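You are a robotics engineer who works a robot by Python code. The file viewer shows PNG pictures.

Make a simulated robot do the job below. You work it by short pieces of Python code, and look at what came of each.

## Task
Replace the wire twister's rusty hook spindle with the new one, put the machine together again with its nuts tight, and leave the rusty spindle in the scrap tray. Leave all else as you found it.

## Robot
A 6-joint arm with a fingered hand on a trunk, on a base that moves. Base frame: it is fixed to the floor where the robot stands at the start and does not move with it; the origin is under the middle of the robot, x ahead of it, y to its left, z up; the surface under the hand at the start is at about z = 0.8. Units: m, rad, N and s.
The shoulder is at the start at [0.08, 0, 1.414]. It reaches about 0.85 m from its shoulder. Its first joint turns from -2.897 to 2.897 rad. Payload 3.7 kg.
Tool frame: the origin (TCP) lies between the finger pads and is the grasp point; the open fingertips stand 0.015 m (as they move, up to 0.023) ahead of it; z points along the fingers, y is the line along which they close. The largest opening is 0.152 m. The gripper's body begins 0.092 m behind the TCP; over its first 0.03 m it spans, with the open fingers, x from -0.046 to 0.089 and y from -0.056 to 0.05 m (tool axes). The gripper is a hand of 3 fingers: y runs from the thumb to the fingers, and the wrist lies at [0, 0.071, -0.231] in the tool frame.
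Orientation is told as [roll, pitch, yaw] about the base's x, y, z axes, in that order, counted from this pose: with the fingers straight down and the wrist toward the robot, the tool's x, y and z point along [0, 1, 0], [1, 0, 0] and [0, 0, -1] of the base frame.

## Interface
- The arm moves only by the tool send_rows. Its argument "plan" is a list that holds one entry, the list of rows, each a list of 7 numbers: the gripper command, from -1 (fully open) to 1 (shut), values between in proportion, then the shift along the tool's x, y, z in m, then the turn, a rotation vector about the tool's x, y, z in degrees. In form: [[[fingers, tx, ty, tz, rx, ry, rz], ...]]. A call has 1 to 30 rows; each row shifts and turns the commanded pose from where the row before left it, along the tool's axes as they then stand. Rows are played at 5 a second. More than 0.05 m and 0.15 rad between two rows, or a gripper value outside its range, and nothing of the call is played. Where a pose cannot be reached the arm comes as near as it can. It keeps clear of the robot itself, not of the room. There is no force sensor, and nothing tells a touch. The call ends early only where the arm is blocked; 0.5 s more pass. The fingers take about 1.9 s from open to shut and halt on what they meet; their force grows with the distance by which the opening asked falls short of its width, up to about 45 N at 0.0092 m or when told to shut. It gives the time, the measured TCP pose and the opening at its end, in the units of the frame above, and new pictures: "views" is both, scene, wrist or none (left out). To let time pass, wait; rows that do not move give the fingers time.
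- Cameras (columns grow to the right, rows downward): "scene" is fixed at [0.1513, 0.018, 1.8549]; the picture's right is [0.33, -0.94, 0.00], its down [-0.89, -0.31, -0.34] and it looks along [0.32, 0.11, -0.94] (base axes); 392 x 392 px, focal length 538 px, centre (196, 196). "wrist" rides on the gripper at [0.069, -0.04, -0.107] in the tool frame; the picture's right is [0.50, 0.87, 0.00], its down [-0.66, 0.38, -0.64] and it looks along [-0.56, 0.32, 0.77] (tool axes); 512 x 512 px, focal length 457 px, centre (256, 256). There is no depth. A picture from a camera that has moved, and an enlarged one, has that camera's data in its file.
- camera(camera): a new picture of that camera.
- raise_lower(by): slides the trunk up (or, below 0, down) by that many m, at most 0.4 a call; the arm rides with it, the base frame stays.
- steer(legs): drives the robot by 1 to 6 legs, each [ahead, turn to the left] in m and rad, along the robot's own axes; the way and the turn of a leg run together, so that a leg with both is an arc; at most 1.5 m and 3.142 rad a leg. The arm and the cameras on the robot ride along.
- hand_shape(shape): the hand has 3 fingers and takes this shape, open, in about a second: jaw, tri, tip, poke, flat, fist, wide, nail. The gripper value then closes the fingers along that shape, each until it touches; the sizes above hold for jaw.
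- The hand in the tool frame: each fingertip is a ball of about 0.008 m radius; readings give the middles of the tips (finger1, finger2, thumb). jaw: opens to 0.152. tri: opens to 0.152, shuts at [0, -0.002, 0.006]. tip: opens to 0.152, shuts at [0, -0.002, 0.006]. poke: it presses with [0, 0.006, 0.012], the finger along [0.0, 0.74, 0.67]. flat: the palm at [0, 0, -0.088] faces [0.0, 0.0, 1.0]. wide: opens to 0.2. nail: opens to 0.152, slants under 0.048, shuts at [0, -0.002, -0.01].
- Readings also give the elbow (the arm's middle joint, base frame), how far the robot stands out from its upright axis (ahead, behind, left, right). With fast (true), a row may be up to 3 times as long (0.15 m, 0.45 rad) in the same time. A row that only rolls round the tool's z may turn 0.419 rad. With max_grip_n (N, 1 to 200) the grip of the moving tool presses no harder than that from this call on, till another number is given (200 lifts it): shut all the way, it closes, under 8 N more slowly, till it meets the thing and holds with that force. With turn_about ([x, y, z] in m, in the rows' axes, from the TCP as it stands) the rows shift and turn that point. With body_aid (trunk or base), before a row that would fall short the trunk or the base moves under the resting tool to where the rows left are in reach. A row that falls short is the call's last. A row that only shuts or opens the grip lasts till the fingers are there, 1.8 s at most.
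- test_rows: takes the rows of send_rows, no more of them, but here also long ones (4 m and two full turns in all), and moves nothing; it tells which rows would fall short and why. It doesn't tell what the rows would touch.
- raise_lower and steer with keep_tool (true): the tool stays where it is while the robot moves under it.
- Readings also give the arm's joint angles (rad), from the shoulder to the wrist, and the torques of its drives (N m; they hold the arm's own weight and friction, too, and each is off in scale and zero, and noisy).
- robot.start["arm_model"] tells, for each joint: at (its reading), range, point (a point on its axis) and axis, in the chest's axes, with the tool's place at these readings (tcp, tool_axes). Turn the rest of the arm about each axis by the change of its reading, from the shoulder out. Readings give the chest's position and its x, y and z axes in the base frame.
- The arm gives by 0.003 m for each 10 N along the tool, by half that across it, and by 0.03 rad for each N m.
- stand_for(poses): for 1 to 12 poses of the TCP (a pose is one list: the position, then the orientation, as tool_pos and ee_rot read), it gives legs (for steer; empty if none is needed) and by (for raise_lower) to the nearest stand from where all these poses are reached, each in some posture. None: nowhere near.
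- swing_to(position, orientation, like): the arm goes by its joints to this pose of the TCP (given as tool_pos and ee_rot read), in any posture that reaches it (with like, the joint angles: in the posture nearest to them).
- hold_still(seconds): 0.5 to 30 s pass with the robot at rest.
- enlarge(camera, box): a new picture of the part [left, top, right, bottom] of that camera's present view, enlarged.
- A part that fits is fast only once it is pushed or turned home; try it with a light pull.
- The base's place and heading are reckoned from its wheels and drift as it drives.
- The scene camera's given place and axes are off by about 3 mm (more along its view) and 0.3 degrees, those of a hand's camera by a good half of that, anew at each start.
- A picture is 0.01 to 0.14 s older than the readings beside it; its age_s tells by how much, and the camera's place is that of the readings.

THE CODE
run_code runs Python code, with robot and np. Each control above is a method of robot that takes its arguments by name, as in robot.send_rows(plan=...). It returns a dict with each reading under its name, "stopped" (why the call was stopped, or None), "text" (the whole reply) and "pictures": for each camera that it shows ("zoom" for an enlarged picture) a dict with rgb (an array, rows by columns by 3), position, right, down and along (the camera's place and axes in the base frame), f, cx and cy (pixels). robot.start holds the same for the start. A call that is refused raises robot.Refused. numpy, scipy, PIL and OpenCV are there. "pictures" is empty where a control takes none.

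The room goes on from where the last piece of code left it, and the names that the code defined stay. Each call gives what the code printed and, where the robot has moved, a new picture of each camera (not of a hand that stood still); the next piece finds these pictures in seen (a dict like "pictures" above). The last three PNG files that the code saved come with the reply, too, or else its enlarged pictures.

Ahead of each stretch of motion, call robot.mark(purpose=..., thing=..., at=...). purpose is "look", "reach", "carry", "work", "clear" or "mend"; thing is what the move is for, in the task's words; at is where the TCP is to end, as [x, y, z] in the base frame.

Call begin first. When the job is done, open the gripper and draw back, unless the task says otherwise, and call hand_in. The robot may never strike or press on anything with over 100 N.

Request:
begin()

```text
The code runs in /workdir/runs/start0.
time: 0.0
tool_pos: [0.4486, -0.3119, 0.9238]
ee_rot: [0.0, -0.002, -0.001]
finger_gap: 0.152
shape: jaw
fingertips: [[0.0729, 0.0417, 0.0063], [-0.073, 0.0423, 0.0058], [-0.0007, -0.084, 0.006]]
joint angles: [0.616, 0.871, 0.0, 0.576, -0.422, -2.011, -0.686]
joint torques: [-0.94, 15.52, -0.47, 4.29, -0.22, -0.32, -0.12]
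elbow: [0.3096, -0.1637, 1.2249]
trunk travel left (down, up): [-0.774, 0.066]
robot x, y, heading: [0.0016, -0.0016, 0.002]
stands out: [0.582, 0.268, 0.304, 0.397]
chest position: [0.0006, -0.0008, 1.413]
chest axes: [[1.0, 0.0, 0.0], [0.0, 1.0, 0.0001], [0.0, -0.0001, 1.0]]
at 0 s; pictures: scene, wrist
```

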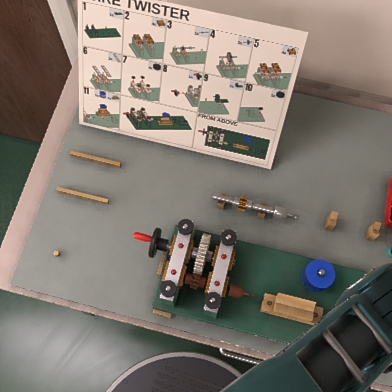

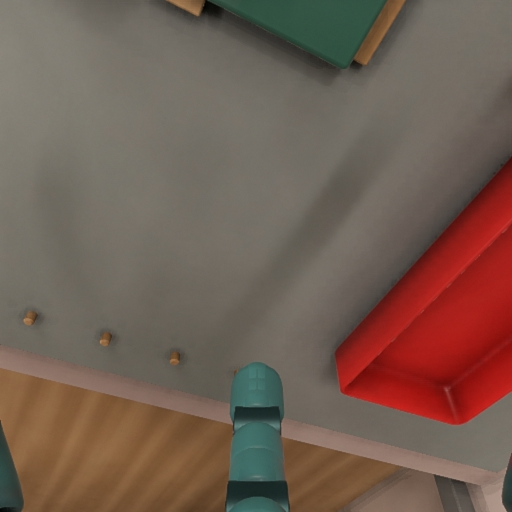

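```python
import json
print({k:v for k,v in robot.start.items() if k not in('pictures','text')})
from PIL import Image
def save(p,name): Image.fromarray(p['rgb']).save(name)
for n,b in [('board',[70,0,310,175]),('mach',[125,195,265,335]),('new',[200,170,320,250])]:
    r=robot.enlarge(camera='scene',box=b)
    p=r['pictures']['zoom']; print(n,p['rgb'].shape,{k:v for k,v in p.items() if k!='rgb'})
    save(p,n+'.png')
```

```text
{'stopped': None, 'time': 0.0, 'tool_pos': [0.4486, -0.3119, 0.9238], 'ee_rot': [0.0, -0.002, -0.001], 'finger_gap': 0.152, 'shape': 'jaw', 'fingertips': [[0.0729, 0.0417, 0.0063], [-0.073, 0.0423, 0.0058], [-0.0007, -0.084, 0.006]], 'joint angles': [0.616, 0.871, 0.0, 0.576, -0.422, -2.011, -0.686], 'joint torques': [-0.94, 15.52, -0.47, 4.29, -0.22, -0.32, -0.12], 'elbow': [0.3096, -0.1637, 1.2249], 'trunk travel left (down, up)': [-0.774, 0.066], 'robot x, y, heading': [0.0016, -0.0016, 0.002], 'stands out': [0.582, 0.268, 0.304, 0.397], 'chest position': [0.0006, -0.0008, 1.413], 'chest axes': [[1.0, 0.0, 0.0], [0.0, 1.0, 0.0001], [0.0, -0.0001, 1.0]], 'arm_model': {'at': [0.61662, 0.87074, 0.0, 0.57561, -0.42324, -2.0101, -0.68661], 'range': [[-2.86234, 2.86234], [-1.15192, 2.16421], [0.0, 0.0], [0.03491, 2.56563], [-2.86234, 2.86234], [-2.00713, 0.95993], [-3.00197, 3.00197]], 'point': [[0.08, 0.0002, 0.0983], [0.08, 0.0002, 0.0001], [0.1438, -0.0451, -0.0659], [0.3113, -0.1639, -0.193], [0.3756, -0.2094, -0.2382], [0.5196, -0.3115, -0.2603], [0.4747, -0.3115, -0.3139]], 'axis': [[0.0, -0.0001, -1.0], [-0.5783, -0.8159, 0.0001], [0.0, 0.0, 0.0], [-0.5783, -0.8159, 0.0001], [0.8095, -0.5738, -0.1241], [-0.4857, -0.7733, 0.4076], [-0.6428, -0.0001, -0.7661]], 'slides': [False, False, False, False, False, False, False], 'tcp': [0.449, -0.3115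, -0.4908], 'tool_axes': [[0.0, 1.0, -0.0001], [1.0, 0.0, 0.0], [0.0, -0.0001, -1.0]]}}
board (392, 392, 3) {'position': array([0.1513, 0.018 , 1.8549]), 'right': array([ 0.3325, -0.9431,  0.    ]), 'down': array([-0.8857, -0.3122, -0.3435]), 'along': array([ 0.324 ,  0.1142, -0.9391]), 'f': 879.6, 'cx': 205.8, 'cy': 320.1, 'age_s': 0.091}
mach (392, 392, 3) {'position': array([0.1513, 0.018 , 1.8549]), 'right': array([ 0.3325, -0.9431,  0.    ]), 'down': array([-0.8857, -0.3122, -0.3435]), 'along': array([ 0.324 ,  0.1142, -0.9391]), 'f': 1507.8, 'cx': 198.8, 'cy': 2.8, 'age_s': 0.091}
new (392, 392, 3) {'position': array([0.1513, 0.018 , 1.8549]), 'right': array([ 0.3325, -0.9431,  0.    ]), 'down': array([-0.8857, -0.3122, -0.3435]), 'along': array([ 0.324 ,  0.1142, -0.9391]), 'f': 1759.1, 'cx': -13.1, 'cy': 150.3, 'age_s': 0.091}
at 0 s; pictures: board.png, mach.png, new.png
```

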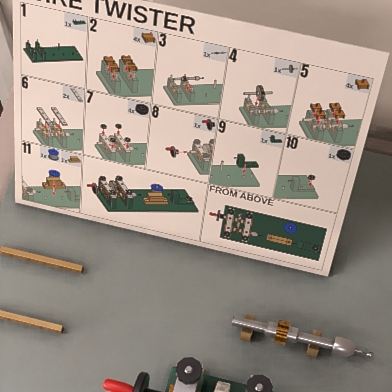

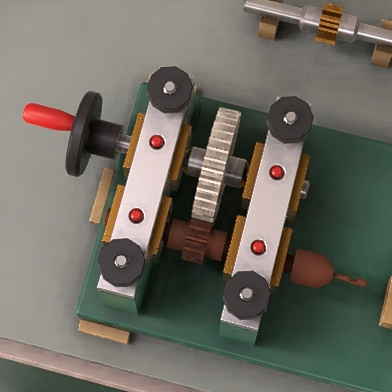

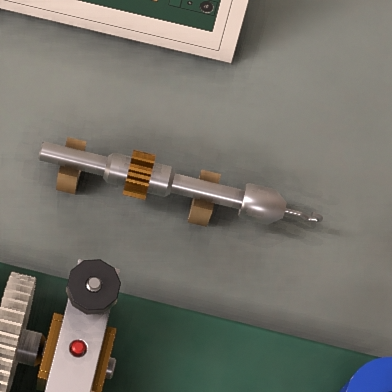

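```python
def zoom(cam,b,name=None,up=1):
    r=robot.enlarge(camera=cam,box=b)
    p=r['pictures']['zoom']
    if name:
        im=Image.fromarray(p['rgb'])
        if up!=1: im=im.resize((im.width*up,im.height*up),Image.LANCZOS)
        im.save(name)
    return p
zoom('scene',[75,5,170,100],'b1.png',2)
zoom('scene',[160,10,255,105],'b2.png',2)
zoom('scene',[210,30,305,125],'b3.png',2)
```

```text
at 0 s; pictures: b1.png, b2.png, b3.png
```

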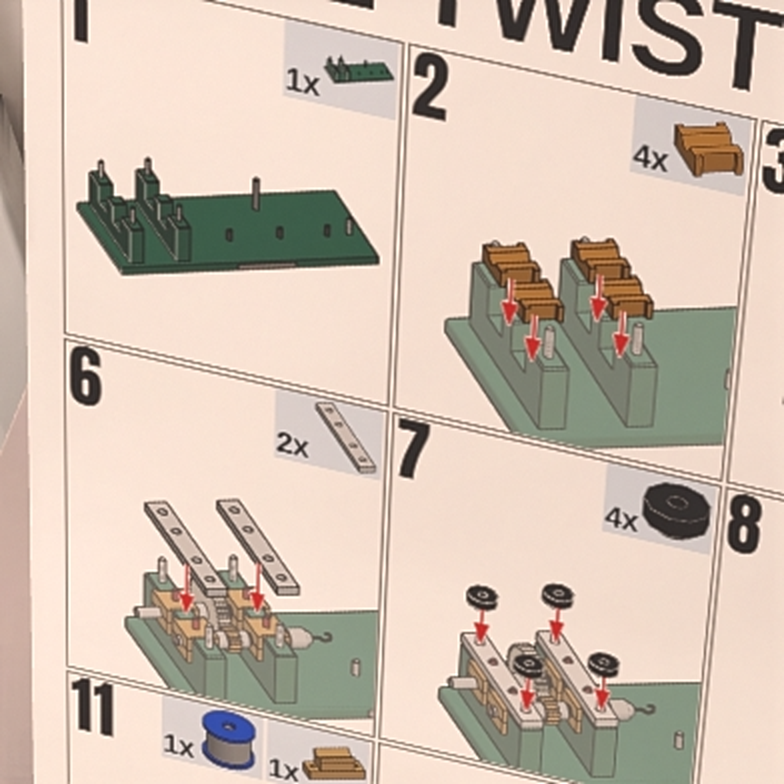

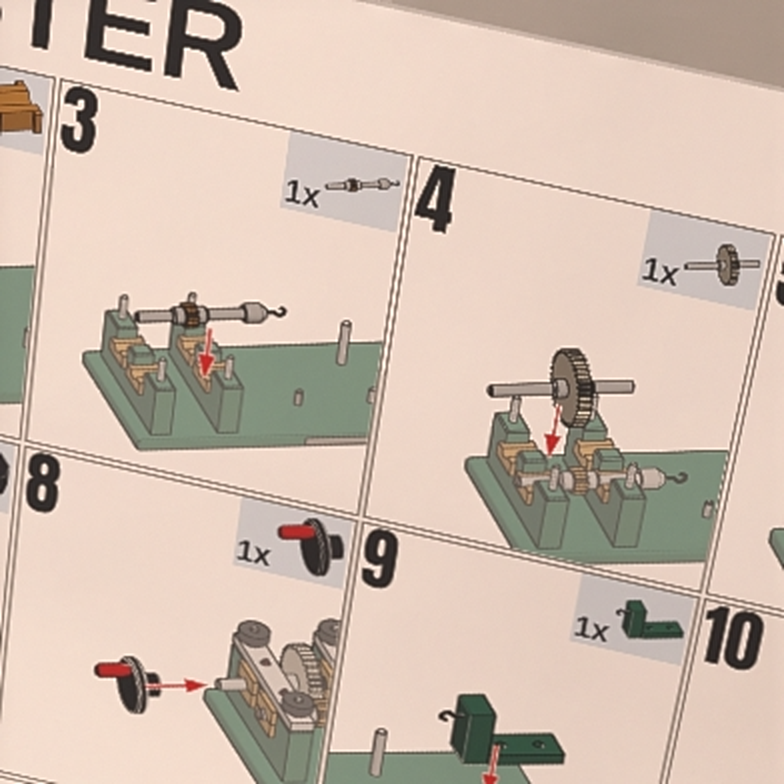

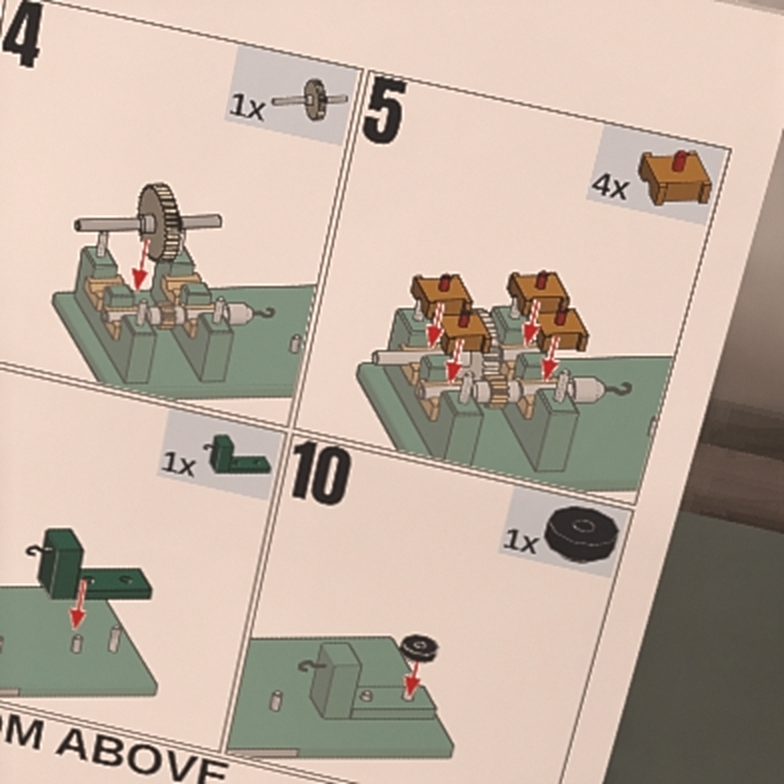

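```python
zoom('scene',[75,80,200,145],'b1.png',2)
zoom('scene',[190,95,280,170],'b2.png',2)
zoom('scene',[0,130,160,290],'b3.png',2)
```

```text
at 0 s; pictures: b1.png, b2.png, b3.png
```

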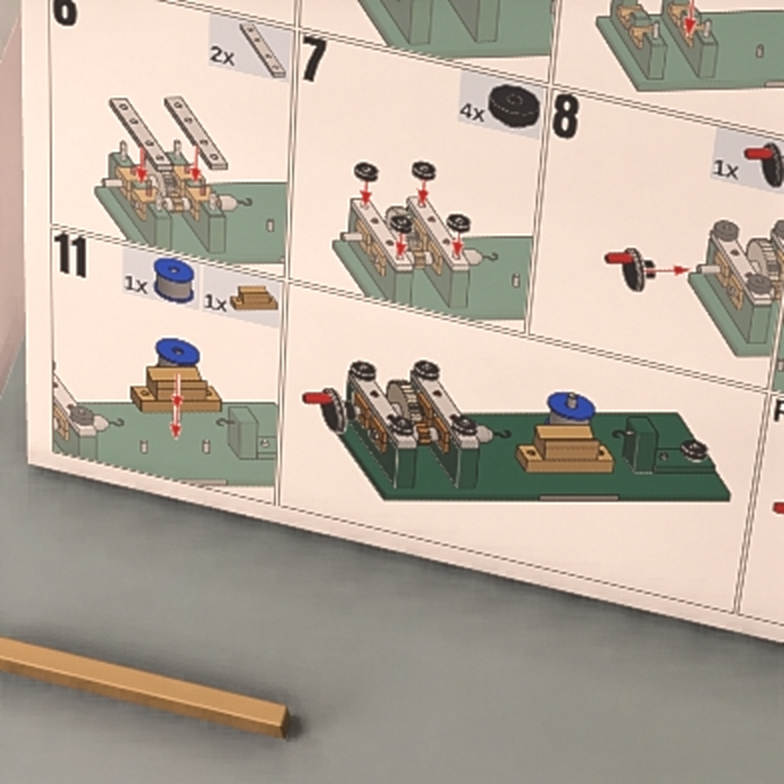

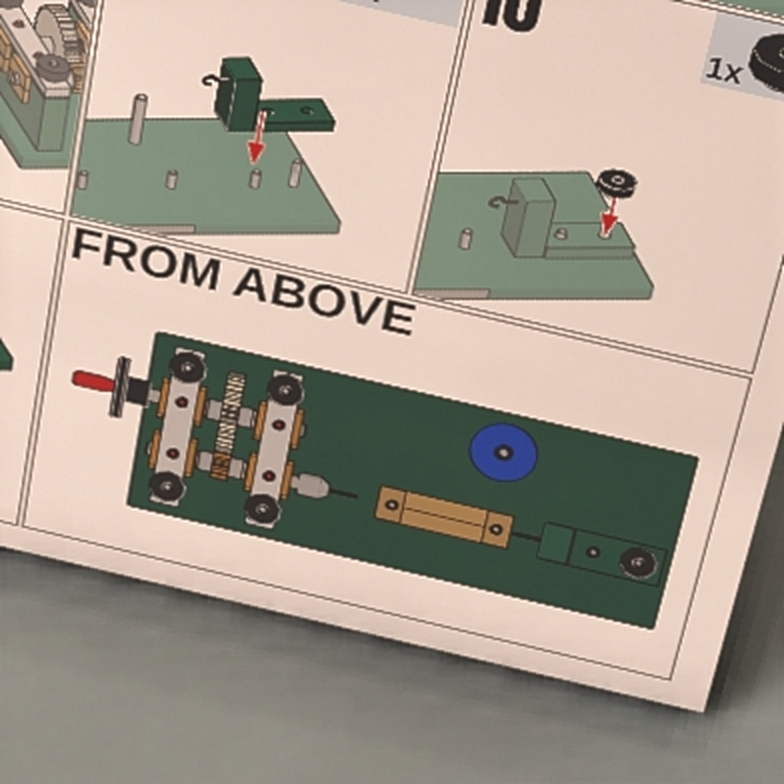

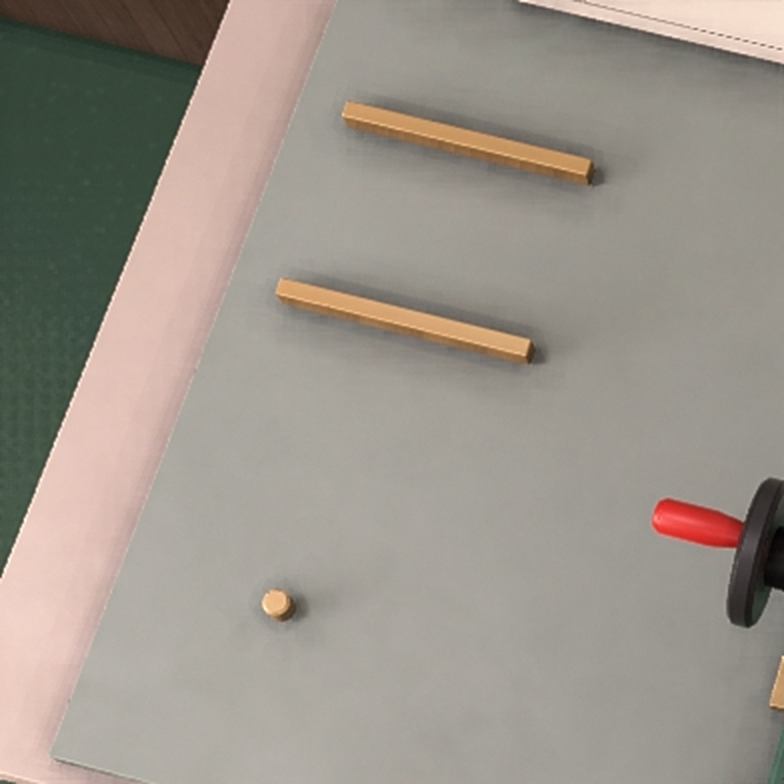

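```python
zoom('scene',[150,210,216,276],'b1.png',2)
zoom('scene',[180,250,260,330],'b2.png',2)
zoom('scene',[250,170,392,350],'b3.png',2)
```

```text
at 0 s; pictures: b1.png, b2.png, b3.png
```

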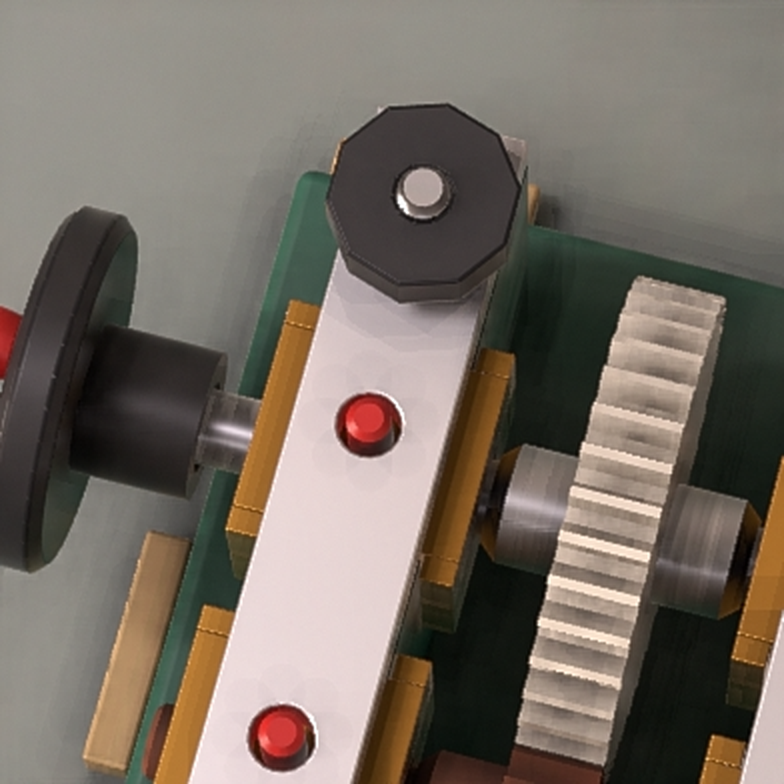

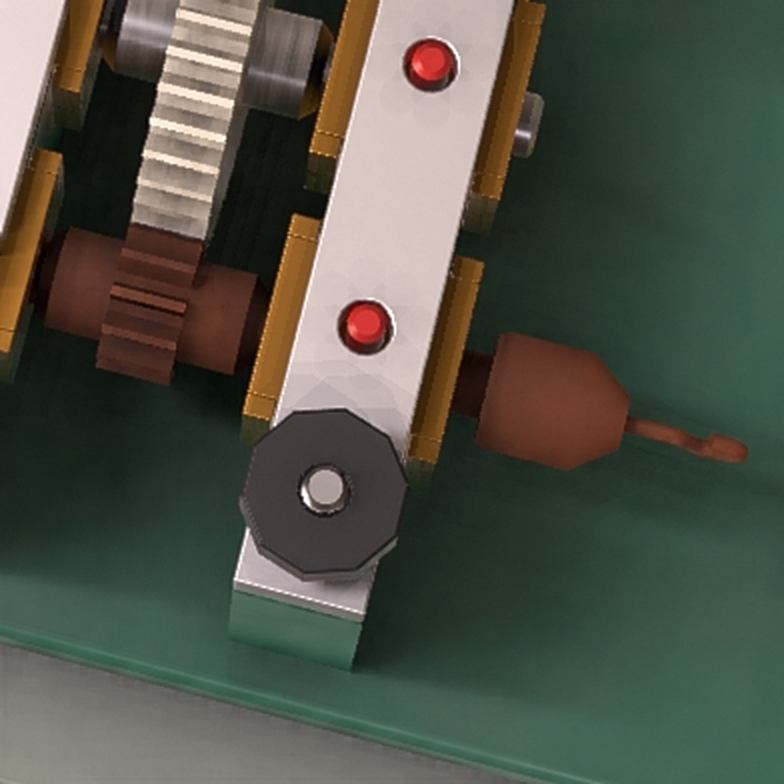

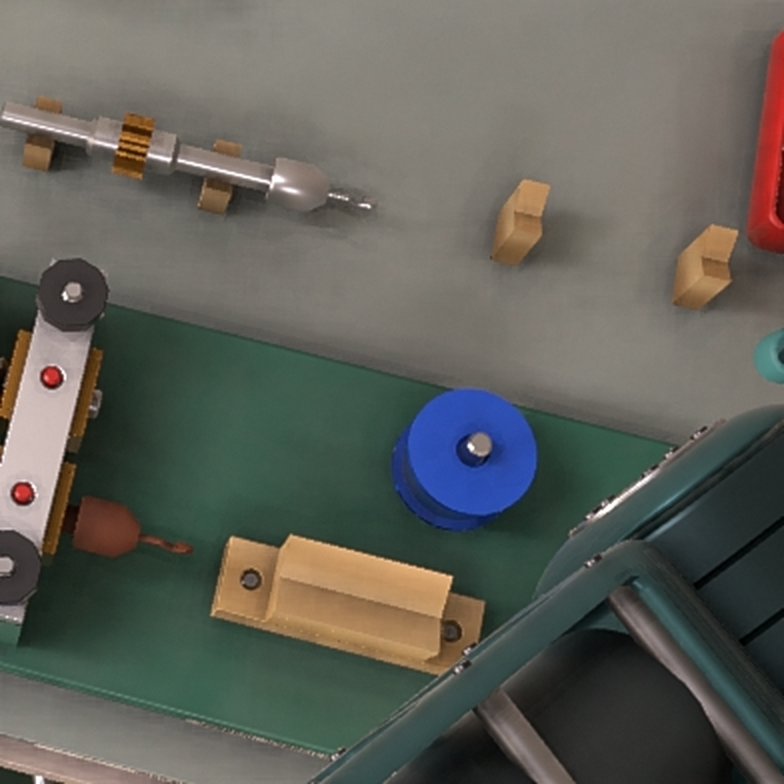

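```python
from scipy.spatial.transform import Rotation as Rot
from scipy.optimize import least_squares
import cv2, pickle
np.set_printoptions(precision=4,suppress=True,linewidth=160)
def ray(p,u,v):
    d=np.array(p['along'])+np.array(p['right'])*(u-p['cx'])/p['f']+np.array(p['down'])*(v-p['cy'])/p['f']
    return np.array(p['position']),d/np.linalg.norm(d)
def onz(p,u,v,z):
    o,d=ray(p,u,v); return o+d*(z-o[2])/d[2]
def proj(p,X):
    X=np.array(X)-np.array(p['position']); w=X@np.array(p['along'])
    return np.stack([p['cx']+p['f']*(X@np.array(p['right']))/w,p['cy']+p['f']*(X@np.array(p['down']))/w],-1)
def tri(obs):
    A=np.zeros((3,3));b=np.zeros(3)
    for p,u,v in obs:
        o,d=ray(p,u,v);M=np.eye(3)-np.outer(d,d);A+=M;b+=M@o
    X=np.linalg.solve(A,b)
    return X,[np.linalg.norm(np.cross(X-ray(p,u,v)[0],ray(p,u,v)[1])) for p,u,v in obs]
S0=robot.start['pictures']['scene'];W0=robot.start['pictures']['wrist']
print({k:v for k,v in W0.items() if k!='rgb'})
pm=zoom('scene',[125,195,265,335])
for n,(u,v) in dict(nLF=(169.5,87),nRF=(290.5,118),nLN=(121,261),nRN=(246.5,294),pLF=(157,142),pLN=(136,215),pRF=(277,172),pRN=(259,246)).items():
    print(n,[onz(pm,u,v,z) for z in (0.88,0.90)])
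for n,(u,v) in dict(peg=(56,253),r1a=(71,152),r1b=(120,164),r2a=(57,188),r2b=(108,201),v1=(333,215),v2=(376,227),spool=(320,272),newL=(212,196),newR=(298,216)).items():
    print(n,onz(S0,u,v,0.82))
for n,(u,v) in dict(p1=(32,315),p2=(107,337),p3=(175,356),p4=(238,371),tr1=(336,354),tr2=(341,392),tr3=(461,424),tr4=(511,160),base=(345,69)).items():
    print(n,onz(W0,u,v,0.8),onz(W0,u,v,0.83))
```

```text
{'position': array([ 0.4088, -0.2427,  1.031 ]), 'right': array([0.8659, 0.5002, 0.0009]), 'down': array([ 0.3825, -0.6633,  0.6432]), 'along': array([ 0.3223, -0.5566, -0.7657]), 'f': 457.0, 'cx': 256.0, 'cy': 256.0, 'age_s': 0.048}
nLF [array([0.424 , 0.1351, 0.88  ]), array([0.4184, 0.1327, 0.9   ])]
nRF [array([0.4306, 0.0513, 0.88  ]), array([0.4249, 0.0506, 0.9   ])]
nLN [array([0.3029, 0.1249, 0.88  ]), array([0.2998, 0.1227, 0.9   ])]
nRN [array([0.3098, 0.0413, 0.88  ]), array([0.3065, 0.0409, 0.9   ])]
pLF [array([0.3853, 0.13  , 0.88  ]), array([0.3805, 0.1277, 0.9   ])]
pLN [array([0.3344, 0.1262, 0.88  ]), array([0.3307, 0.1239, 0.9   ])]
pRF [array([0.3925, 0.0482, 0.88  ]), array([0.3875, 0.0475, 0.9   ])]
pRN [array([0.3419, 0.0437, 0.88  ]), array([0.338 , 0.0431, 0.9   ])]
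peg [0.3039 0.3642 0.82  ]
r1a [0.5139 0.4254 0.82  ]
r1b [0.5227 0.3175 0.82  ]
r2a [0.4298 0.4194 0.82  ]
r2b [0.4384 0.3095 0.82  ]
v1 [ 0.5618 -0.1308  0.82  ]
v2 [ 0.5659 -0.2184  0.82  ]
spool [ 0.4401 -0.1361  0.82  ]
newL [0.5192 0.113  0.82  ]
newR [ 0.5363 -0.0647  0.82  ]
p1 [ 0.391  -0.5428  0.8   ] [ 0.3933 -0.5038  0.83  ]
p2 [ 0.447  -0.5393  0.8   ] [ 0.442  -0.5008  0.83  ]
p3 [ 0.5021 -0.5348  0.8   ] [ 0.49   -0.4968  0.83  ]
p4 [ 0.5559 -0.527   0.8   ] [ 0.5368 -0.4901  0.83  ]
tr1 [ 0.6134 -0.4677  0.8   ] [ 0.5868 -0.4385  0.83  ]
tr2 [ 0.6491 -0.5086  0.8   ] [ 0.6179 -0.4741  0.83  ]
tr3 [ 0.7807 -0.4943  0.8   ] [ 0.7324 -0.4616  0.83  ]
tr4 [ 0.5948 -0.2781  0.8   ] [ 0.5707 -0.2735  0.83  ]
base [ 0.4839 -0.2849  0.8   ] [ 0.4741 -0.2794  0.83  ]
at 0 s; pictures: 014_zoom.png
```

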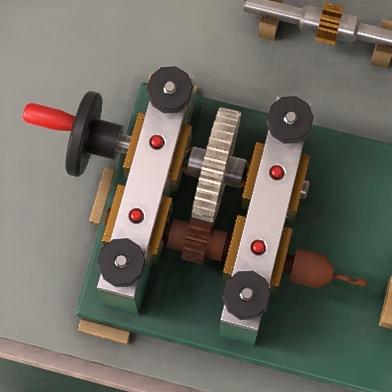

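```python
AM=robot.start['arm_model']
q0=np.array(AM['at']);RNG=np.array(AM['range']);PT=np.array(AM['point']);AX=np.array(AM['axis'])
J=[0,1,3,4,5,6]
R0=np.array([[0,1,0],[1,0,0],[0,0,-1.]]).T   # columns: tool axes
def fk(q,full=False):
    R=np.eye(3);t=np.zeros(3);pts=[]
    for i in J:
        pts.append(R@PT[i]+t)
        Ri=Rot.from_rotvec(AX[i]/np.linalg.norm(AX[i])*(q[i]-q0[i])).as_matrix()
        t=t+R@(PT[i]-Ri@PT[i]);R=R@Ri
    out=(R@np.array(AM['tcp'])+t,R@np.array(AM['tool_axes']).T)
    return out+(pts,) if full else out
def Rrpy(r): return Rot.from_euler('xyz',r).as_matrix()@R0
def rpyR(R): return Rot.from_matrix(R@R0.T).as_euler('xyz')
def Ryaw(deg): return Rrpy([0,0,np.radians(deg)])
def ik(p,R,qi,chest=np.array([0,0,1.413])):
    def f(x):
        q=np.zeros(7);q[J]=x
        a,b=fk(q)
        return np.r_[(a+chest-p),0.2*Rot.from_matrix(b@R.T).as_rotvec()]
    x0=np.clip(np.array(qi)[J],RNG[J,0]+1e-4,RNG[J,1]-1e-4)
    s=least_squares(f,x0,bounds=(RNG[J,0],RNG[J,1]),xtol=1e-6,ftol=1e-8)
    q=np.zeros(7);q[J]=s.x
    return q,np.linalg.norm(s.fun)
def sweep(p,chest,step=10,q=None):
    qa,e=ik(p,Ryaw(0),q0 if q is None else q,chest)
    res={}
    if e>1e-3: 
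        return None,e
    for sg in (1,-1):
        qq=qa;a=0
        while abs(a)<400:
            q2,e=ik(p,Ryaw(a+sg*step),qq,chest)
            if e>1e-3 or np.abs(q2-qq).max()>1.0: break
            a+=sg*step;qq=q2
        res[sg]=(a,qq)
    return qa,res
for p in ([0.302,0.124,0.885],[0.31,0.04,0.885],[0.423,0.135,0.885],[0.43,0.05,0.885]):
    for cz in (1.413,1.47,1.3,1.2):
        print(p,cz,sweep(np.array(p),np.array([0,0,cz])))
```

```text
[0.302, 0.124, 0.885] 1.413 (None, np.float64(0.11005266824852247))
[0.302, 0.124, 0.885] 1.47 (None, np.float64(0.04955401535976674))
[0.302, 0.124, 0.885] 1.3 (None, np.float64(0.17030481336743056))
[0.302, 0.124, 0.885] 1.2 (None, np.float64(0.2330370890860083))
[0.31, 0.04, 0.885] 1.413 (None, np.float64(0.11681080757340545))
[0.31, 0.04, 0.885] 1.47 (None, np.float64(0.06050275619820734))
[0.31, 0.04, 0.885] 1.3 (None, np.float64(0.18567301532607686))
[0.31, 0.04, 0.885] 1.2 (None, np.float64(0.2571948254947481))
[0.423, 0.135, 0.885] 1.413 (None, np.float64(0.04987596579683977))
[0.423, 0.135, 0.885] 1.47 (None, np.float64(0.0203037157214139))
[0.423, 0.135, 0.885] 1.3 (None, np.float64(0.09598727697052659))
[0.423, 0.135, 0.885] 1.2 (None, np.float64(0.15484252403366397))
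[0.43, 0.05, 0.885] 1.413 (None, np.float64(0.055921291420524634))
[0.43, 0.05, 0.885] 1.47 (None, np.float64(0.030101855427888114))
[0.43, 0.05, 0.885] 1.3 (None, np.float64(0.10829551868550336))
[0.43, 0.05, 0.885] 1.2 (None, np.float64(0.1725571690100165))
at 0 s; pictures: none, as the robot has not moved
```

```python
def fkfast_prep():
    global K_,K2_,AXn
    AXn=[AX[i]/np.linalg.norm(AX[i]) if i!=2 else AX[i] for i in range(7)]
    K_=[np.array([[0,-a[2],a[1]],[a[2],0,-a[0]],[-a[1],a[0],0]]) for a in AXn];K2_=[k@k for k in K_]
fkfast_prep()
TCP0=np.array(AM['tcp']);TA0=np.array(AM['tool_axes']).T
def fkj(q):
    R=np.eye(3);t=np.zeros(3);ps=[];ax=[]
    for i in J:
        ps.append(R@PT[i]+t);ax.append(R@AXn[i])
        d=q[i]-q0[i];Ri=np.eye(3)+np.sin(d)*K_[i]+(1-np.cos(d))*K2_[i]
        t=t+R@(PT[i]-Ri@PT[i]);R=R@Ri
    p=R@TCP0+t;ps=np.array(ps);ax=np.array(ax)
    return p,R@TA0,np.r_[np.cross(ax,p-ps).T,0.2*ax.T],ps
def ik(p,R,qi,chest=np.array([0,0,1.413]),lim=True,it=60):
    q=np.array(qi,float)
    for k in range(it):
        a,b,Jm,_=fkj(q)
        e=np.r_[p-chest-a,0.2*Rot.from_matrix(R@b.T).as_rotvec()]
        n=np.linalg.norm(e)
        if n<2e-5: break
        dq=Jm.T@np.linalg.solve(Jm@Jm.T+(1e-5+0.05*n*n)*np.eye(6),e)
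        m=np.abs(dq).max()
        if m>0.4:dq*=0.4/m
        q[J]+=dq
        if lim:q=np.clip(q,RNG[:,0],RNG[:,1])
    return q,n
qnat=np.array([0,0.5,0,1.2,0,-0.5,0.])
for p in ([0.302,0.124,0.885],[0.43,0.05,0.885]):
  for cz in (1.413,1.47,1.3):
    print(p,cz)
    best=None
    for j7 in (-2.5,0,2.5):
        q,e=ik(np.array(p),Ryaw(180),[0,0.5,0,1.2,0,-0.5,j7],np.array([0,0,cz]))
        print('  ',j7,q,round(e,4))
```

```text
[0.302, 0.124, 0.885] 1.413
   -2.5 [-0.6859 -0.2945  0.      2.1475 -0.4357 -1.3032 -2.4589] 0.0
   0 [-0.6859 -0.2945  0.      2.1475 -0.4357 -1.3032 -2.4589] 0.0
   2.5 [-0.6363 -0.2266  0.      2.1555 -0.3726 -1.3469  3.002 ] 0.1649
[0.302, 0.124, 0.885] 1.47
   -2.5 [-0.6859 -0.3012  0.      1.936  -0.4725 -1.107  -2.3566] 0.0
   0 [-0.6859 -0.3012  0.      1.936  -0.4725 -1.107  -2.3566] 0.0
   2.5 [-0.6169 -0.2405  0.      1.9587 -0.3705 -1.1368  3.002 ] 0.1782
[0.302, 0.124, 0.885] 1.3
   -2.5 [-0.6859 -0.1486  0.      2.4948 -0.4267 -1.7528 -2.6635] 0.0
   0 [-0.6859 -0.1486  0.      2.4948 -0.4267 -1.7528 -2.6635] 0.0
   2.5 [-0.6626 -0.0873  0.      2.4851 -0.4103 -1.7947  3.002 ] 0.1292
[0.43, 0.05, 0.885] 1.413
   -2.5 [-0.1766 -0.0336  0.      1.9077 -0.1221 -1.1864 -2.9596] 0.0
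   0 [-0.1766 -0.0336  0.      1.9077 -0.1221 -1.1863 -2.9596] 0.0
   2.5 [-0.1755 -0.0217  0.      1.9062 -0.1182 -1.1962  3.002 ] 0.0704
[0.43, 0.05, 0.885] 1.47
   -2.5 [-0.1767 -0.0439  0.      1.7021 -0.137  -0.9723 -2.928 ] 0.0
   0 [-0.1767 -0.0439  0.      1.7021 -0.137  -0.9723 -2.928 ] 0.0
   2.5 [-0.1744 -0.032   0.      1.7027 -0.1293 -0.9836  3.002 ] 0.0765
[0.43, 0.05, 0.885] 1.3
   -2.5 [-0.1766  0.0963  0.      2.22   -0.1133 -1.6256 -3.002 ] 0.0022
   0 [-0.1766  0.0963  0.      2.22   -0.1133 -1.6256 -3.002 ] 0.0022
   2.5 [-0.1765  0.107   0.      2.2159 -0.1126 -1.6321  3.002 ] 0.0594
at 0 s; pictures: none, as the robot has not moved
```

```python
def branches(p,chest,step=5,seeds=(90,270,0,180),verbose=True):
    out=[]
    for y in seeds:
        for qs in ([0,0.3,0,1.6,0,-1.2,-2],[0,0.3,0,1.6,0,-1.2,2],[0,0.3,0,1.6,0,-1.2,0],[0,0.3,0,1.6,2.5,0.6,-2],[0,0.3,0,1.6,-2.5,0.6,2],[0,0.3,0,1.6,2.5,0.6,1],[0,0.3,0,1.6,-2.5,0.6,-1]):
            q,e=ik(p,Ryaw(y),qs,chest)
            if e>1e-4: continue
            if any(any(abs(((a-y+180)%360)-180)<1 and np.abs(qq-q).max()<0.05 for a,qq in br) for br in out): continue
            br=[(y,q)]
            for sg in (1,-1):
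                qq=q;a=y
                while abs(a-y)<400:
                    q2,e=ik(p,Ryaw(a+sg*step),qq,chest,it=15)
                    if e>1e-4 or np.abs(q2-qq).max()>0.8: break
                    a+=sg*step;qq=q2;br.append((a,qq))
            br.sort(key=lambda x:x[0]);out.append(br)
    if verbose:
        for br in out: print('    ',br[0][0],br[-1][0],'span',br[-1][0]-br[0][0],br[0][1].round(2),br[-1][1].round(2))
    return out
for p in ([0.302,0.124,0.885],[0.31,0.04,0.885],[0.423,0.135,0.885],[0.43,0.05,0.885],[0.5,-0.53,0.81]):
  for cz in (1.413,1.475):
    print(p,cz); branches(np.array(p),np.array([0,0,cz]))
```

```text
[0.302, 0.124, 0.885] 1.413
     215 300 span 85 [-0.47 -0.33  0.    2.17  0.1  -1.15  2.99] [-0.24 -0.09  0.    1.97  0.74 -1.99  1.56]
     120 200 span 80 [-0.78 -0.09  0.    1.97 -0.74 -1.97 -1.58] [-0.57 -0.33  0.    2.17 -0.15 -1.16 -2.91]
[0.302, 0.124, 0.885] 1.475
     215 320 span 105 [-0.47 -0.33  0.    1.94  0.11 -0.92  2.96] [-0.28 -0.03  0.    1.67  0.62 -2.    1.13]
     100 200 span 100 [-0.75 -0.04  0.    1.68 -0.63 -1.98 -1.16] [-0.57 -0.33  0.    1.94 -0.18 -0.93 -2.86]
[0.31, 0.04, 0.885] 1.413
     200 280 span 80 [-0.1  -0.39  0.    2.21  0.18 -1.15  2.87] [ 0.12 -0.15  0.    2.02  0.74 -1.99  1.55]
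     100 180 span 80 [-0.47 -0.15  0.    2.03 -0.74 -1.99 -1.55] [-0.25 -0.39  0.    2.21 -0.17 -1.15 -2.88]
[0.31, 0.04, 0.885] 1.475
     80 185 span 105 [-0.42 -0.1   0.    1.74 -0.62 -2.   -1.13] [-0.21 -0.4   0.    1.98 -0.1  -0.89 -2.99]
     195 300 span 105 [-0.13 -0.39  0.    1.98  0.11 -0.89  2.98] [ 0.08 -0.09  0.    1.74  0.62 -2.    1.13]
[0.423, 0.135, 0.885] 1.413
     210 305 span 95 [-0.34  0.01  0.    1.86  0.13 -1.18  2.95] [-0.2   0.28  0.    1.5   0.7  -2.    1.39]
     100 195 span 95 [-0.55  0.27  0.    1.51 -0.71 -1.98 -1.42] [-0.4   0.01  0.    1.86 -0.1  -1.18 -3.  ]
[0.423, 0.135, 0.885] 1.475
     70 195 span 125 [-0.5   0.39  0.    1.1  -0.49 -2.   -0.81] [-0.4   0.    0.    1.63 -0.11 -0.94 -2.97]
     210 330 span 120 [-0.34  0.    0.    1.63  0.15 -0.95  2.92] [-0.24  0.38  0.    1.12  0.51 -1.99  0.86]
[0.43, 0.05, 0.885] 1.413
     90 180 span 90 [-0.33  0.22  0.    1.59 -0.72 -1.97 -1.47] [-0.18 -0.03  0.    1.91 -0.12 -1.19 -2.96]
     195 290 span 95 [-0.11 -0.03  0.    1.91  0.1  -1.18  2.99] [ 0.04  0.23  0.    1.58  0.71 -2.    1.42]
[0.43, 0.05, 0.885] 1.475
     65 180 span 115 [-0.29  0.31  0.    1.23 -0.55 -1.98 -0.95] [-0.18 -0.04  0.    1.68 -0.14 -0.95 -2.92]
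     195 315 span 120 [-0.11 -0.04  0.    1.68  0.12 -0.95  2.96] [ 0.    0.32  0.    1.21  0.52 -2.01  0.89]
[0.5, -0.53, 0.81] 1.413
[0.5, -0.53, 0.81] 1.475
at 0 s; pictures: none, as the robot has not moved
```

```python
for z in (0.885,0.82,0.96):
 for cz in (1.475,):
  for x in (0.40,0.45,0.5,0.55,0.6,0.65,0.7):
    print(z,cz,x); branches(np.array([x,0,z]),np.array([0,0,cz]),step=10)
```

```text
0.885 1.475 0.4
     70 170 span 100 [-0.19  0.16  0.    1.44 -0.63 -1.93 -1.16] [-0.05 -0.14  0.    1.78 -0.17 -0.96 -2.87]
     190 290 span 100 [ 0.05 -0.14  0.    1.78  0.18 -0.96  2.87] [ 0.19  0.16  0.    1.44  0.63 -1.93  1.16]
0.885 1.475 0.45
     50 170 span 120 [-0.13  0.39  0.    1.1  -0.5  -1.99 -0.83] [-0.04  0.01  0.    1.63 -0.17 -0.95 -2.88]
     190 310 span 120 [ 0.04  0.01  0.    1.63  0.17 -0.95  2.88] [ 0.13  0.39  0.    1.1   0.5  -1.99  0.83]
0.885 1.475 0.5
     20 170 span 150 [-0.05  0.77  0.    0.39 -0.2  -1.83 -0.28] [-0.03  0.16  0.    1.44 -0.17 -0.92 -2.88]
     190 340 span 150 [ 0.04  0.16  0.    1.44  0.17 -0.92  2.88] [ 0.05  0.77  0.    0.39  0.2  -1.83  0.28]
0.885 1.475 0.55
     80 170 span 90 [-0.14  0.77  0.    0.38 -0.66 -1.44 -1.06] [-0.03  0.32  0.    1.21 -0.18 -0.85 -2.87]
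     190 280 span 90 [ 0.03  0.32  0.    1.21  0.18 -0.85  2.87] [ 0.14  0.77  0.    0.38  0.66 -1.44  1.06]
0.885 1.475 0.6
0.885 1.475 0.65
0.885 1.475 0.7
0.82 1.475 0.4
     -170 170 span 340 [ 0.05 -0.1   0.    1.49  0.22 -0.72  2.8 ] [-0.05 -0.1   0.    1.49 -0.22 -0.72 -2.8 ]
0.82 1.475 0.45
     30 170 span 140 [-0.08  0.64  0.    0.35 -0.28 -1.64 -0.37] [-0.04  0.05  0.    1.33 -0.21 -0.7  -2.81]
     190 330 span 140 [ 0.04  0.05  0.    1.33  0.22 -0.7   2.81] [ 0.08  0.64  0.    0.35  0.28 -1.64  0.37]
0.82 1.475 0.5
     90 170 span 80 [-0.17  0.56  0.    0.51 -0.72 -1.3  -1.12] [-0.03  0.21  0.    1.11 -0.22 -0.65 -2.8 ]
     190 270 span 80 [ 0.04  0.21  0.    1.11  0.22 -0.65  2.8 ] [ 0.17  0.56  0.    0.51  0.72 -1.3   1.12]
0.82 1.475 0.55
0.82 1.475 0.6
0.82 1.475 0.65
0.82 1.475 0.7
0.96 1.475 0.4
     90 170 span 80 [-0.22  0.1   0.    1.8  -0.75 -1.96 -1.63] [-0.05 -0.12  0.    2.05 -0.15 -1.24 -2.92]
     190 270 span 80 [ 0.05 -0.12  0.    2.05  0.15 -1.25  2.92] [ 0.22  0.1   0.    1.8   0.75 -1.96  1.63]
0.96 1.475 0.45
     80 170 span 90 [-0.18  0.28  0.    1.56 -0.72 -2.   -1.47] [-0.04  0.02  0.    1.89 -0.15 -1.23 -2.93]
     190 280 span 90 [ 0.04  0.02  0.    1.89  0.15 -1.23  2.93] [ 0.18  0.28  0.    1.56  0.72 -2.    1.47]
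0.96 1.475 0.5
     70 170 span 100 [-0.15  0.47  0.    1.25 -0.67 -2.   -1.27] [-0.03  0.17  0.    1.71 -0.14 -1.2  -2.93]
     190 290 span 100 [ 0.04  0.17  0.    1.71  0.14 -1.2   2.93] [ 0.15  0.47  0.    1.25  0.67 -2.    1.27]
0.96 1.475 0.55
     30 170 span 140 [-0.07  0.88  0.    0.45 -0.31 -1.96 -0.48] [-0.03  0.31  0.    1.5  -0.14 -1.13 -2.92]
     190 330 span 140 [ 0.03  0.31  0.    1.5   0.15 -1.13  2.92] [ 0.07  0.88  0.    0.45  0.31 -1.96  0.48]
0.96 1.475 0.6
     90 170 span 80 [-0.13  0.81  0.    0.61 -0.69 -1.54 -1.37] [-0.03  0.47  0.    1.24 -0.15 -1.03 -2.91]
     190 270 span 80 [ 0.03  0.47  0.    1.24  0.15 -1.03  2.91] [ 0.14  0.81  0.    0.6   0.69 -1.54  1.37]
0.96 1.475 0.65
0.96 1.475 0.7
at 0 s; pictures: none, as the robot has not moved
```

```python
from scipy.spatial.transform import Slerp
from scipy.interpolate import PchipInterpolator, CubicSpline
class St: pass
st=St(); st.r=robot.start; st.p=np.array(robot.start['tool_pos']); st.R=Rrpy(robot.start['ee_rot']); st.g=-1.0
LOG=[];PICS={}
def gval(w): return float(np.clip(1-w/0.076,-1,1))
def yawof(R): return np.degrees(rpyR(R)[2])%360
def show(r,tag=''):
    p=np.array(r['tool_pos']);R=Rrpy(r['ee_rot'])
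    print(tag,'t',r['time'],'pos',p,'rpy',np.degrees(r['ee_rot']).round(1),'err mm',((p-st.p)*1000).round(1),'rot',np.degrees(Rot.from_matrix(R@st.R.T).as_rotvec()).round(1),'gap',r['finger_gap'],'stop',r['stopped'],'chest',r['chest position'][2])
    print('   tips',(np.array(r['fingertips'])*1000).round(1).tolist(),'q',r['joint angles'],'tq',r['joint torques'])
def rows_from(poses,p=None,R=None):
    p=st.p if p is None else p;R=st.R if R is None else R;rows=[]
    for (p2,R2,g) in poses:
        t=R.T@(p2-p);w=np.degrees(Rot.from_matrix(R.T@R2).as_rotvec())
        t[np.abs(t)<1e-7]=0;w[np.abs(w)<1e-5]=0
        rows.append([float(g)]+[float(x) for x in t]+[float(x) for x in w]);p,R=p2,R2
    return rows
def check(poses,chest=None,q=None,quiet=False):
    q=np.array(st.r['joint angles']) if q is None else q
    chest=np.array(st.r['chest position']) if chest is None else np.array(chest)
    worst=0;mg=9;jump=0
    for i,(p,R,g) in enumerate(poses):
        q2,e=ik(p,R,q,chest);jump=max(jump,np.abs(q2-q).max());q=q2
        m=np.minimum(q-RNG[:,0],RNG[:,1]-q)[J].min();mg=min(mg,m);worst=max(worst,e)
        if e>1e-3 and not quiet: print('  row',i,'short',round(e,4),q.round(2))
    if not quiet: print('  check: n',len(poses),'worst',round(worst,4),'margin',round(mg,3),'max dq',round(jump,2),'end q',q.round(2))
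    return worst,mg,q
def path(wps,v=0.035,w=7.5,g=None,p0=None,R0_=None,g0=None,ease=True,nmin=2):
    """wps: list of (pos,R or yaw,[grip]); smooth curve through them, eased ends"""
    P=[st.p if p0 is None else np.array(p0)];Rs=[st.R if R0_ is None else R0_];G=[st.g if g0 is None else g0]
    for wp in wps:
        P.append(np.array(wp[0],float));Rs.append(Rs[-1] if wp[1] is None else (Ryaw(wp[1]) if np.isscalar(wp[1]) else wp[1]));G.append(wp[2] if len(wp)>2 else G[-1])
    P=np.array(P);s=[0];rv=[np.zeros(3)]
    for i in range(1,len(P)):
        a=np.degrees(Rot.from_matrix(Rs[i]@Rs[i-1].T).magnitude())
        vv=wps[i-1][3] if len(wps[i-1])>3 else v
        s.append(s[-1]+max(np.linalg.norm(P[i]-P[i-1])/vv,a/w,0.3))
    s=np.array(s);fp=PchipInterpolator(s,P);fg=PchipInterpolator(s,G);fr=Slerp(s,Rot.from_matrix(Rs))
    n=max(nmin,int(np.ceil(s[-1]+(1 if ease else 0))))
    while True:
        wt=np.ones(n)
        if ease and n>=3: wt[0]=wt[-1]=0.5
        u=np.clip(np.cumsum(wt)/wt.sum()*s[-1],0,s[-1])
        out=[(fp(x),fr(x).as_matrix(),float(np.clip(fg(x),-1,1))) for x in u]
        rr=np.array(rows_from(out,P[0],Rs[0]))
        if np.linalg.norm(rr[:,1:4],axis=1).max()<0.049 and np.linalg.norm(rr[:,4:7],axis=1).max()<8.5: return out
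        n+=1
def run(poses,views='none',tag='',quiet=False,**kw):
    r=None
    for k in range(0,len(poses),30):
        ch=poses[k:k+30];rows=rows_from(ch)
        a=dict(plan=[rows],**kw)
        if views!='none' and k+30>=len(poses): a['views']=views
        r=robot.send_rows(**a)
        st.p,st.R,st.g=ch[-1][0].copy(),ch[-1][1].copy(),ch[-1][2];st.r=r
        LOG.append((tag,{k:v for k,v in r.items() if k not in('pictures','text')},st.p.copy(),st.R.copy(),st.g))
        if r['stopped']:
            show(r,tag);print(r['text']);raise RuntimeError('stopped')
    if not quiet: show(r,tag)
    return r
def pic(name,cam='wrist',up=None):
    r=robot.camera(camera=cam);p=r['pictures'][cam];p=dict(p);p['tp']=np.array(st.r['tool_pos']);p['tR']=Rrpy(st.r['ee_rot']);p['tips']=np.array(st.r['fingertips']);PICS[name]=p
    if up:
        im=Image.fromarray(p['rgb']);im.resize((im.width*up,im.height*up),Image.LANCZOS).save(name+'.png')
    return p
def zm(name,box,cam='wrist',up=1,sv=True):
    p=dict(zoom(cam,[int(round(x)) for x in box],name+'.png' if sv else None,up));p['tp']=np.array(st.r['tool_pos']);p['tR']=Rrpy(st.r['ee_rot']);p['tips']=np.array(st.r['fingertips']);PICS[name]=p;return p
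def test(poses):
    r=robot.test_rows(plan=[rows_from(poses)]);print(r['text'])
ps=path([((0.44,-0.2,0.985),60,0.0),((0.40,-0.07,0.985),135,gval(0.06))],p0=st.p+[0,0,0.064])
check(ps,chest=[0,0,1.477])
```

```text
row 0 short 0.0123 [ 0.6   0.82  0.    0.69 -0.46 -2.01 -0.76]
  row 1 short 0.0196 [ 0.57  0.74  0.    0.84 -0.52 -2.01 -0.89]
  row 2 short 0.0205 [ 0.53  0.68  0.    0.97 -0.58 -2.01 -1.02]
  row 3 short 0.0173 [ 0.5   0.62  0.    1.08 -0.63 -2.01 -1.13]
  row 4 short 0.0113 [ 0.47  0.57  0.    1.17 -0.66 -2.01 -1.24]
  row 5 short 0.0033 [ 0.43  0.51  0.    1.26 -0.69 -2.01 -1.35]
  check: n 20 worst 0.0205 margin 0.0 max dq 0.15 end q [ 0.07 -0.05  0.    2.06 -0.44 -1.46 -2.51]
at 0 s; pictures: none, as the robot has not moved
```

```python
for wps in ([((0.45,-0.285,0.985),45,-0.4),((0.43,-0.18,0.985),100,0.1),((0.40,-0.07,0.985),135,gval(0.06))],
            [((0.455,-0.305,0.985),25,-0.6),((0.44,-0.22,0.985),85,0.0),((0.40,-0.07,0.985),135,gval(0.06))],
            [((0.465,-0.31,0.98),20,-0.6),((0.45,-0.24,0.98),80,0.0),((0.40,-0.07,0.98),135,gval(0.06))]):
    ps=path(wps,p0=st.p+[0,0,0.064],w=8)
    check(ps,chest=[0,0,1.477])
```

```text
row 0 short 0.0024 [ 0.61  0.84  0.    0.64 -0.46 -2.01 -0.76]
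  check: n 18 worst 0.0024 margin 0.0 max dq 0.14 end q [ 0.07 -0.05  0.    2.06 -0.44 -1.46 -2.51]
  check: n 18 worst 0.0 margin 0.001 max dq 0.14 end q [ 0.07 -0.05  0.    2.06 -0.44 -1.46 -2.51]
  check: n 18 worst 0.0 margin 0.027 max dq 0.15 end q [ 0.07 -0.05  0.    2.05 -0.44 -1.44 -2.5 ]
at 0 s; pictures: none, as the robot has not moved
```

```python
robot.mark(purpose='reach',thing='far right nut',at=[0.40,-0.07,0.98])
r=robot.raise_lower(by=0.064);st.r=r;st.p=st.p+[0,0,0.064];show(r)
ps=path([((0.465,-0.31,0.98),20,-0.6),((0.45,-0.24,0.98),80,0.0),((0.40,-0.07,0.98),135,gval(0.06))],w=8)
t=robot.test_rows(plan=[rows_from(ps)]);print(t['text'])
```

```text
t 1.3 pos [ 0.4477 -0.3102  0.9867] rpy [ 0.  -0.1 -0.1] err mm [-0.9  1.7 -1.1] rot [0. 0. 0.] gap 0.152 stop None chest 1.4788
   tips [[72.9, 41.7, 6.3], [-73.0, 42.3, 5.8], [-0.7, -84.0, 6.0]] q [0.616, 0.869, 0.0, 0.579, -0.422, -2.011, -0.688] tq [-0.07, 14.96, -0.16, 3.43, -0.28, -0.38, -0.16]
every row is in reach
fingertips at the last pose, as now bent (base frame): [[0.319, -0.092, 0.973], [0.422, 0.011, 0.973], [0.46, -0.129, 0.973]]
at 1 s; pictures: scene, wrist
```

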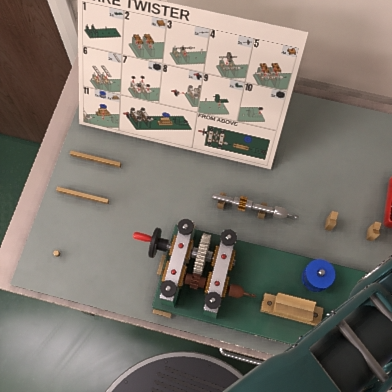

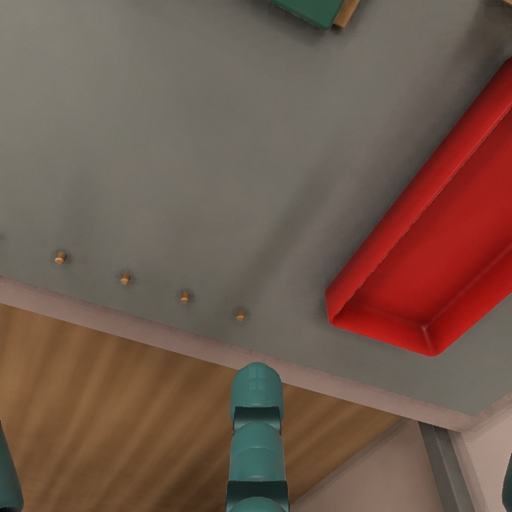

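```python
W1=pic('W1')
print(tri([(W0,336,354),(W1,326,292)]),tri([(W0,341,392),(W1,330,323)]),tri([(W0,461,424),(W1,436,356)]),tri([(W0,175,356),(W1,185,296)]),tri([(W0,345,69),(W1,328,29)]))
REF={}
for i,(x,y) in enumerate([(130,210),(185,210),(130,260),(185,260),(240,260),(205,175),(250,180)]):
    REF[i]=zm('ref%d'%i,[x,y,x+65,y+65],'scene',sv=False)
REF['m']=zm('refm',[125,195,265,335],'scene',sv=False)
r=run(ps,tag='in1')
A1=pic('A1',up=2)
```

```text
(array([ 0.5917, -0.4438,  0.8245]), [np.float64(5.145104444473198e-05), np.float64(5.1451044444823865e-05)]) (array([ 0.5981, -0.4521,  0.849 ]), [np.float64(4.555283028247088e-05), np.float64(4.555283028248952e-05)]) (array([ 0.7025, -0.4415,  0.8486]), [np.float64(4.299911992263098e-05), np.float64(4.299911992267113e-05)]) (array([ 0.4954, -0.5137,  0.8167]), [np.float64(6.097929852917985e-05), np.float64(6.097929852929495e-05)]) (array([ 0.4747, -0.2796,  0.8283]), [np.float64(8.71082502651989e-05), np.float64(8.710825026509956e-05)])
in1 t 5.4 pos [ 0.3985 -0.0699  0.9795] rpy [  0.    0.3 135. ] err mm [-1.5  0.1 -0.5] rot [-0.2 -0.2 -0. ] gap 0.0595 stop None chest 1.4788
   tips [[32.9, 19.8, 5.9], [-33.3, 18.9, 5.8], [-0.1, -38.6, 5.8]] q [0.07, -0.054, 0.0, 2.046, -0.442, -1.435, -2.494] tq [-0.2, 5.59, -0.98, 4.96, -0.15, 0.39, -0.11]
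at 5 s; pictures: scene, wrist, A1.png
```

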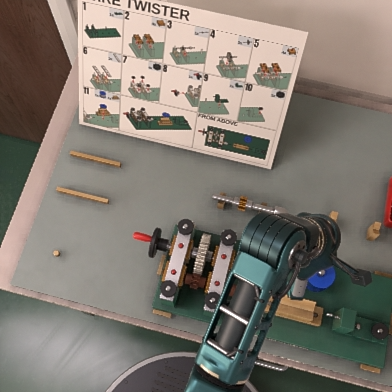

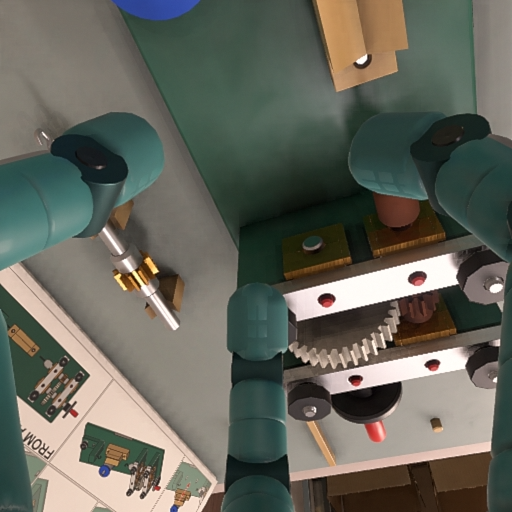

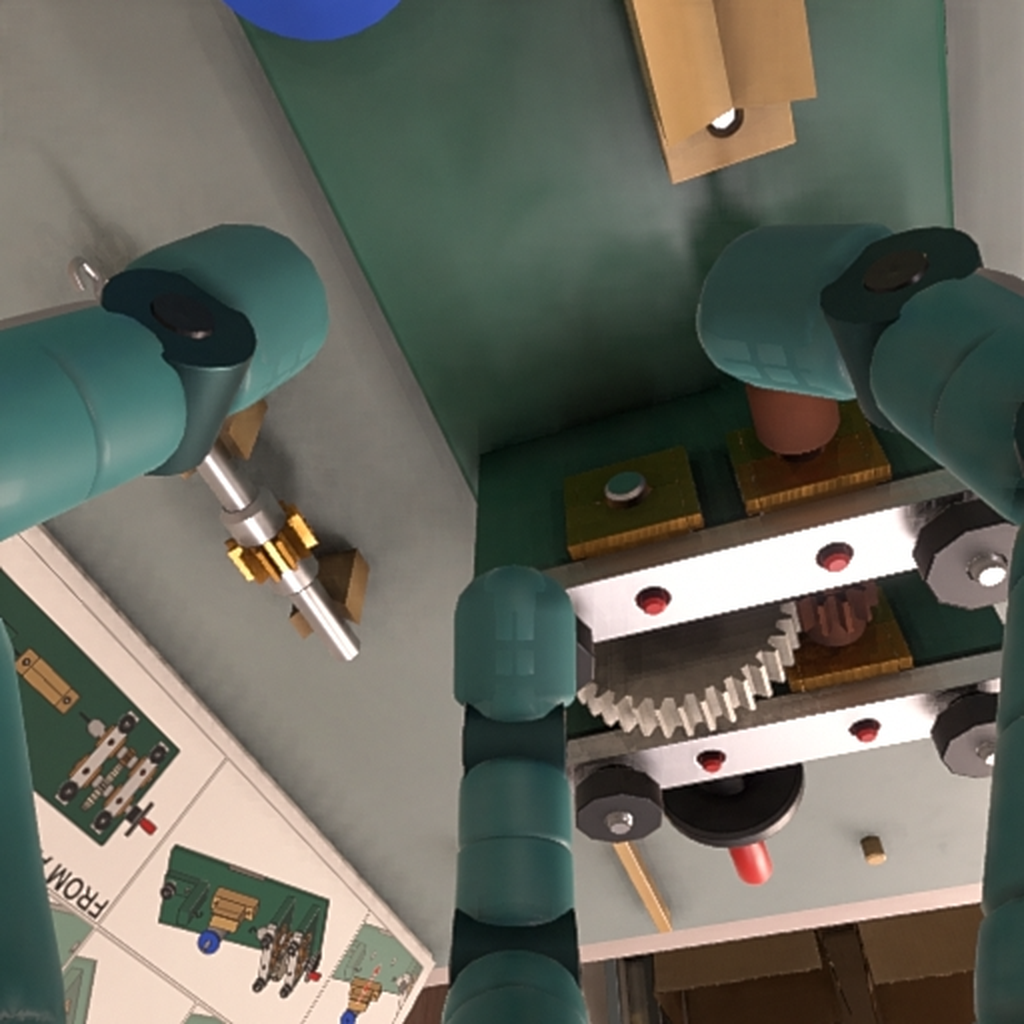

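```python
zm('A1a',[270,170,510,410],up=2)
zm('A1b',[270,330,400,460],up=2)
zm('A1c',[392,190,512,310],up=2)
```

```text
at 5 s; pictures: A1a.png, A1b.png, A1c.png
```

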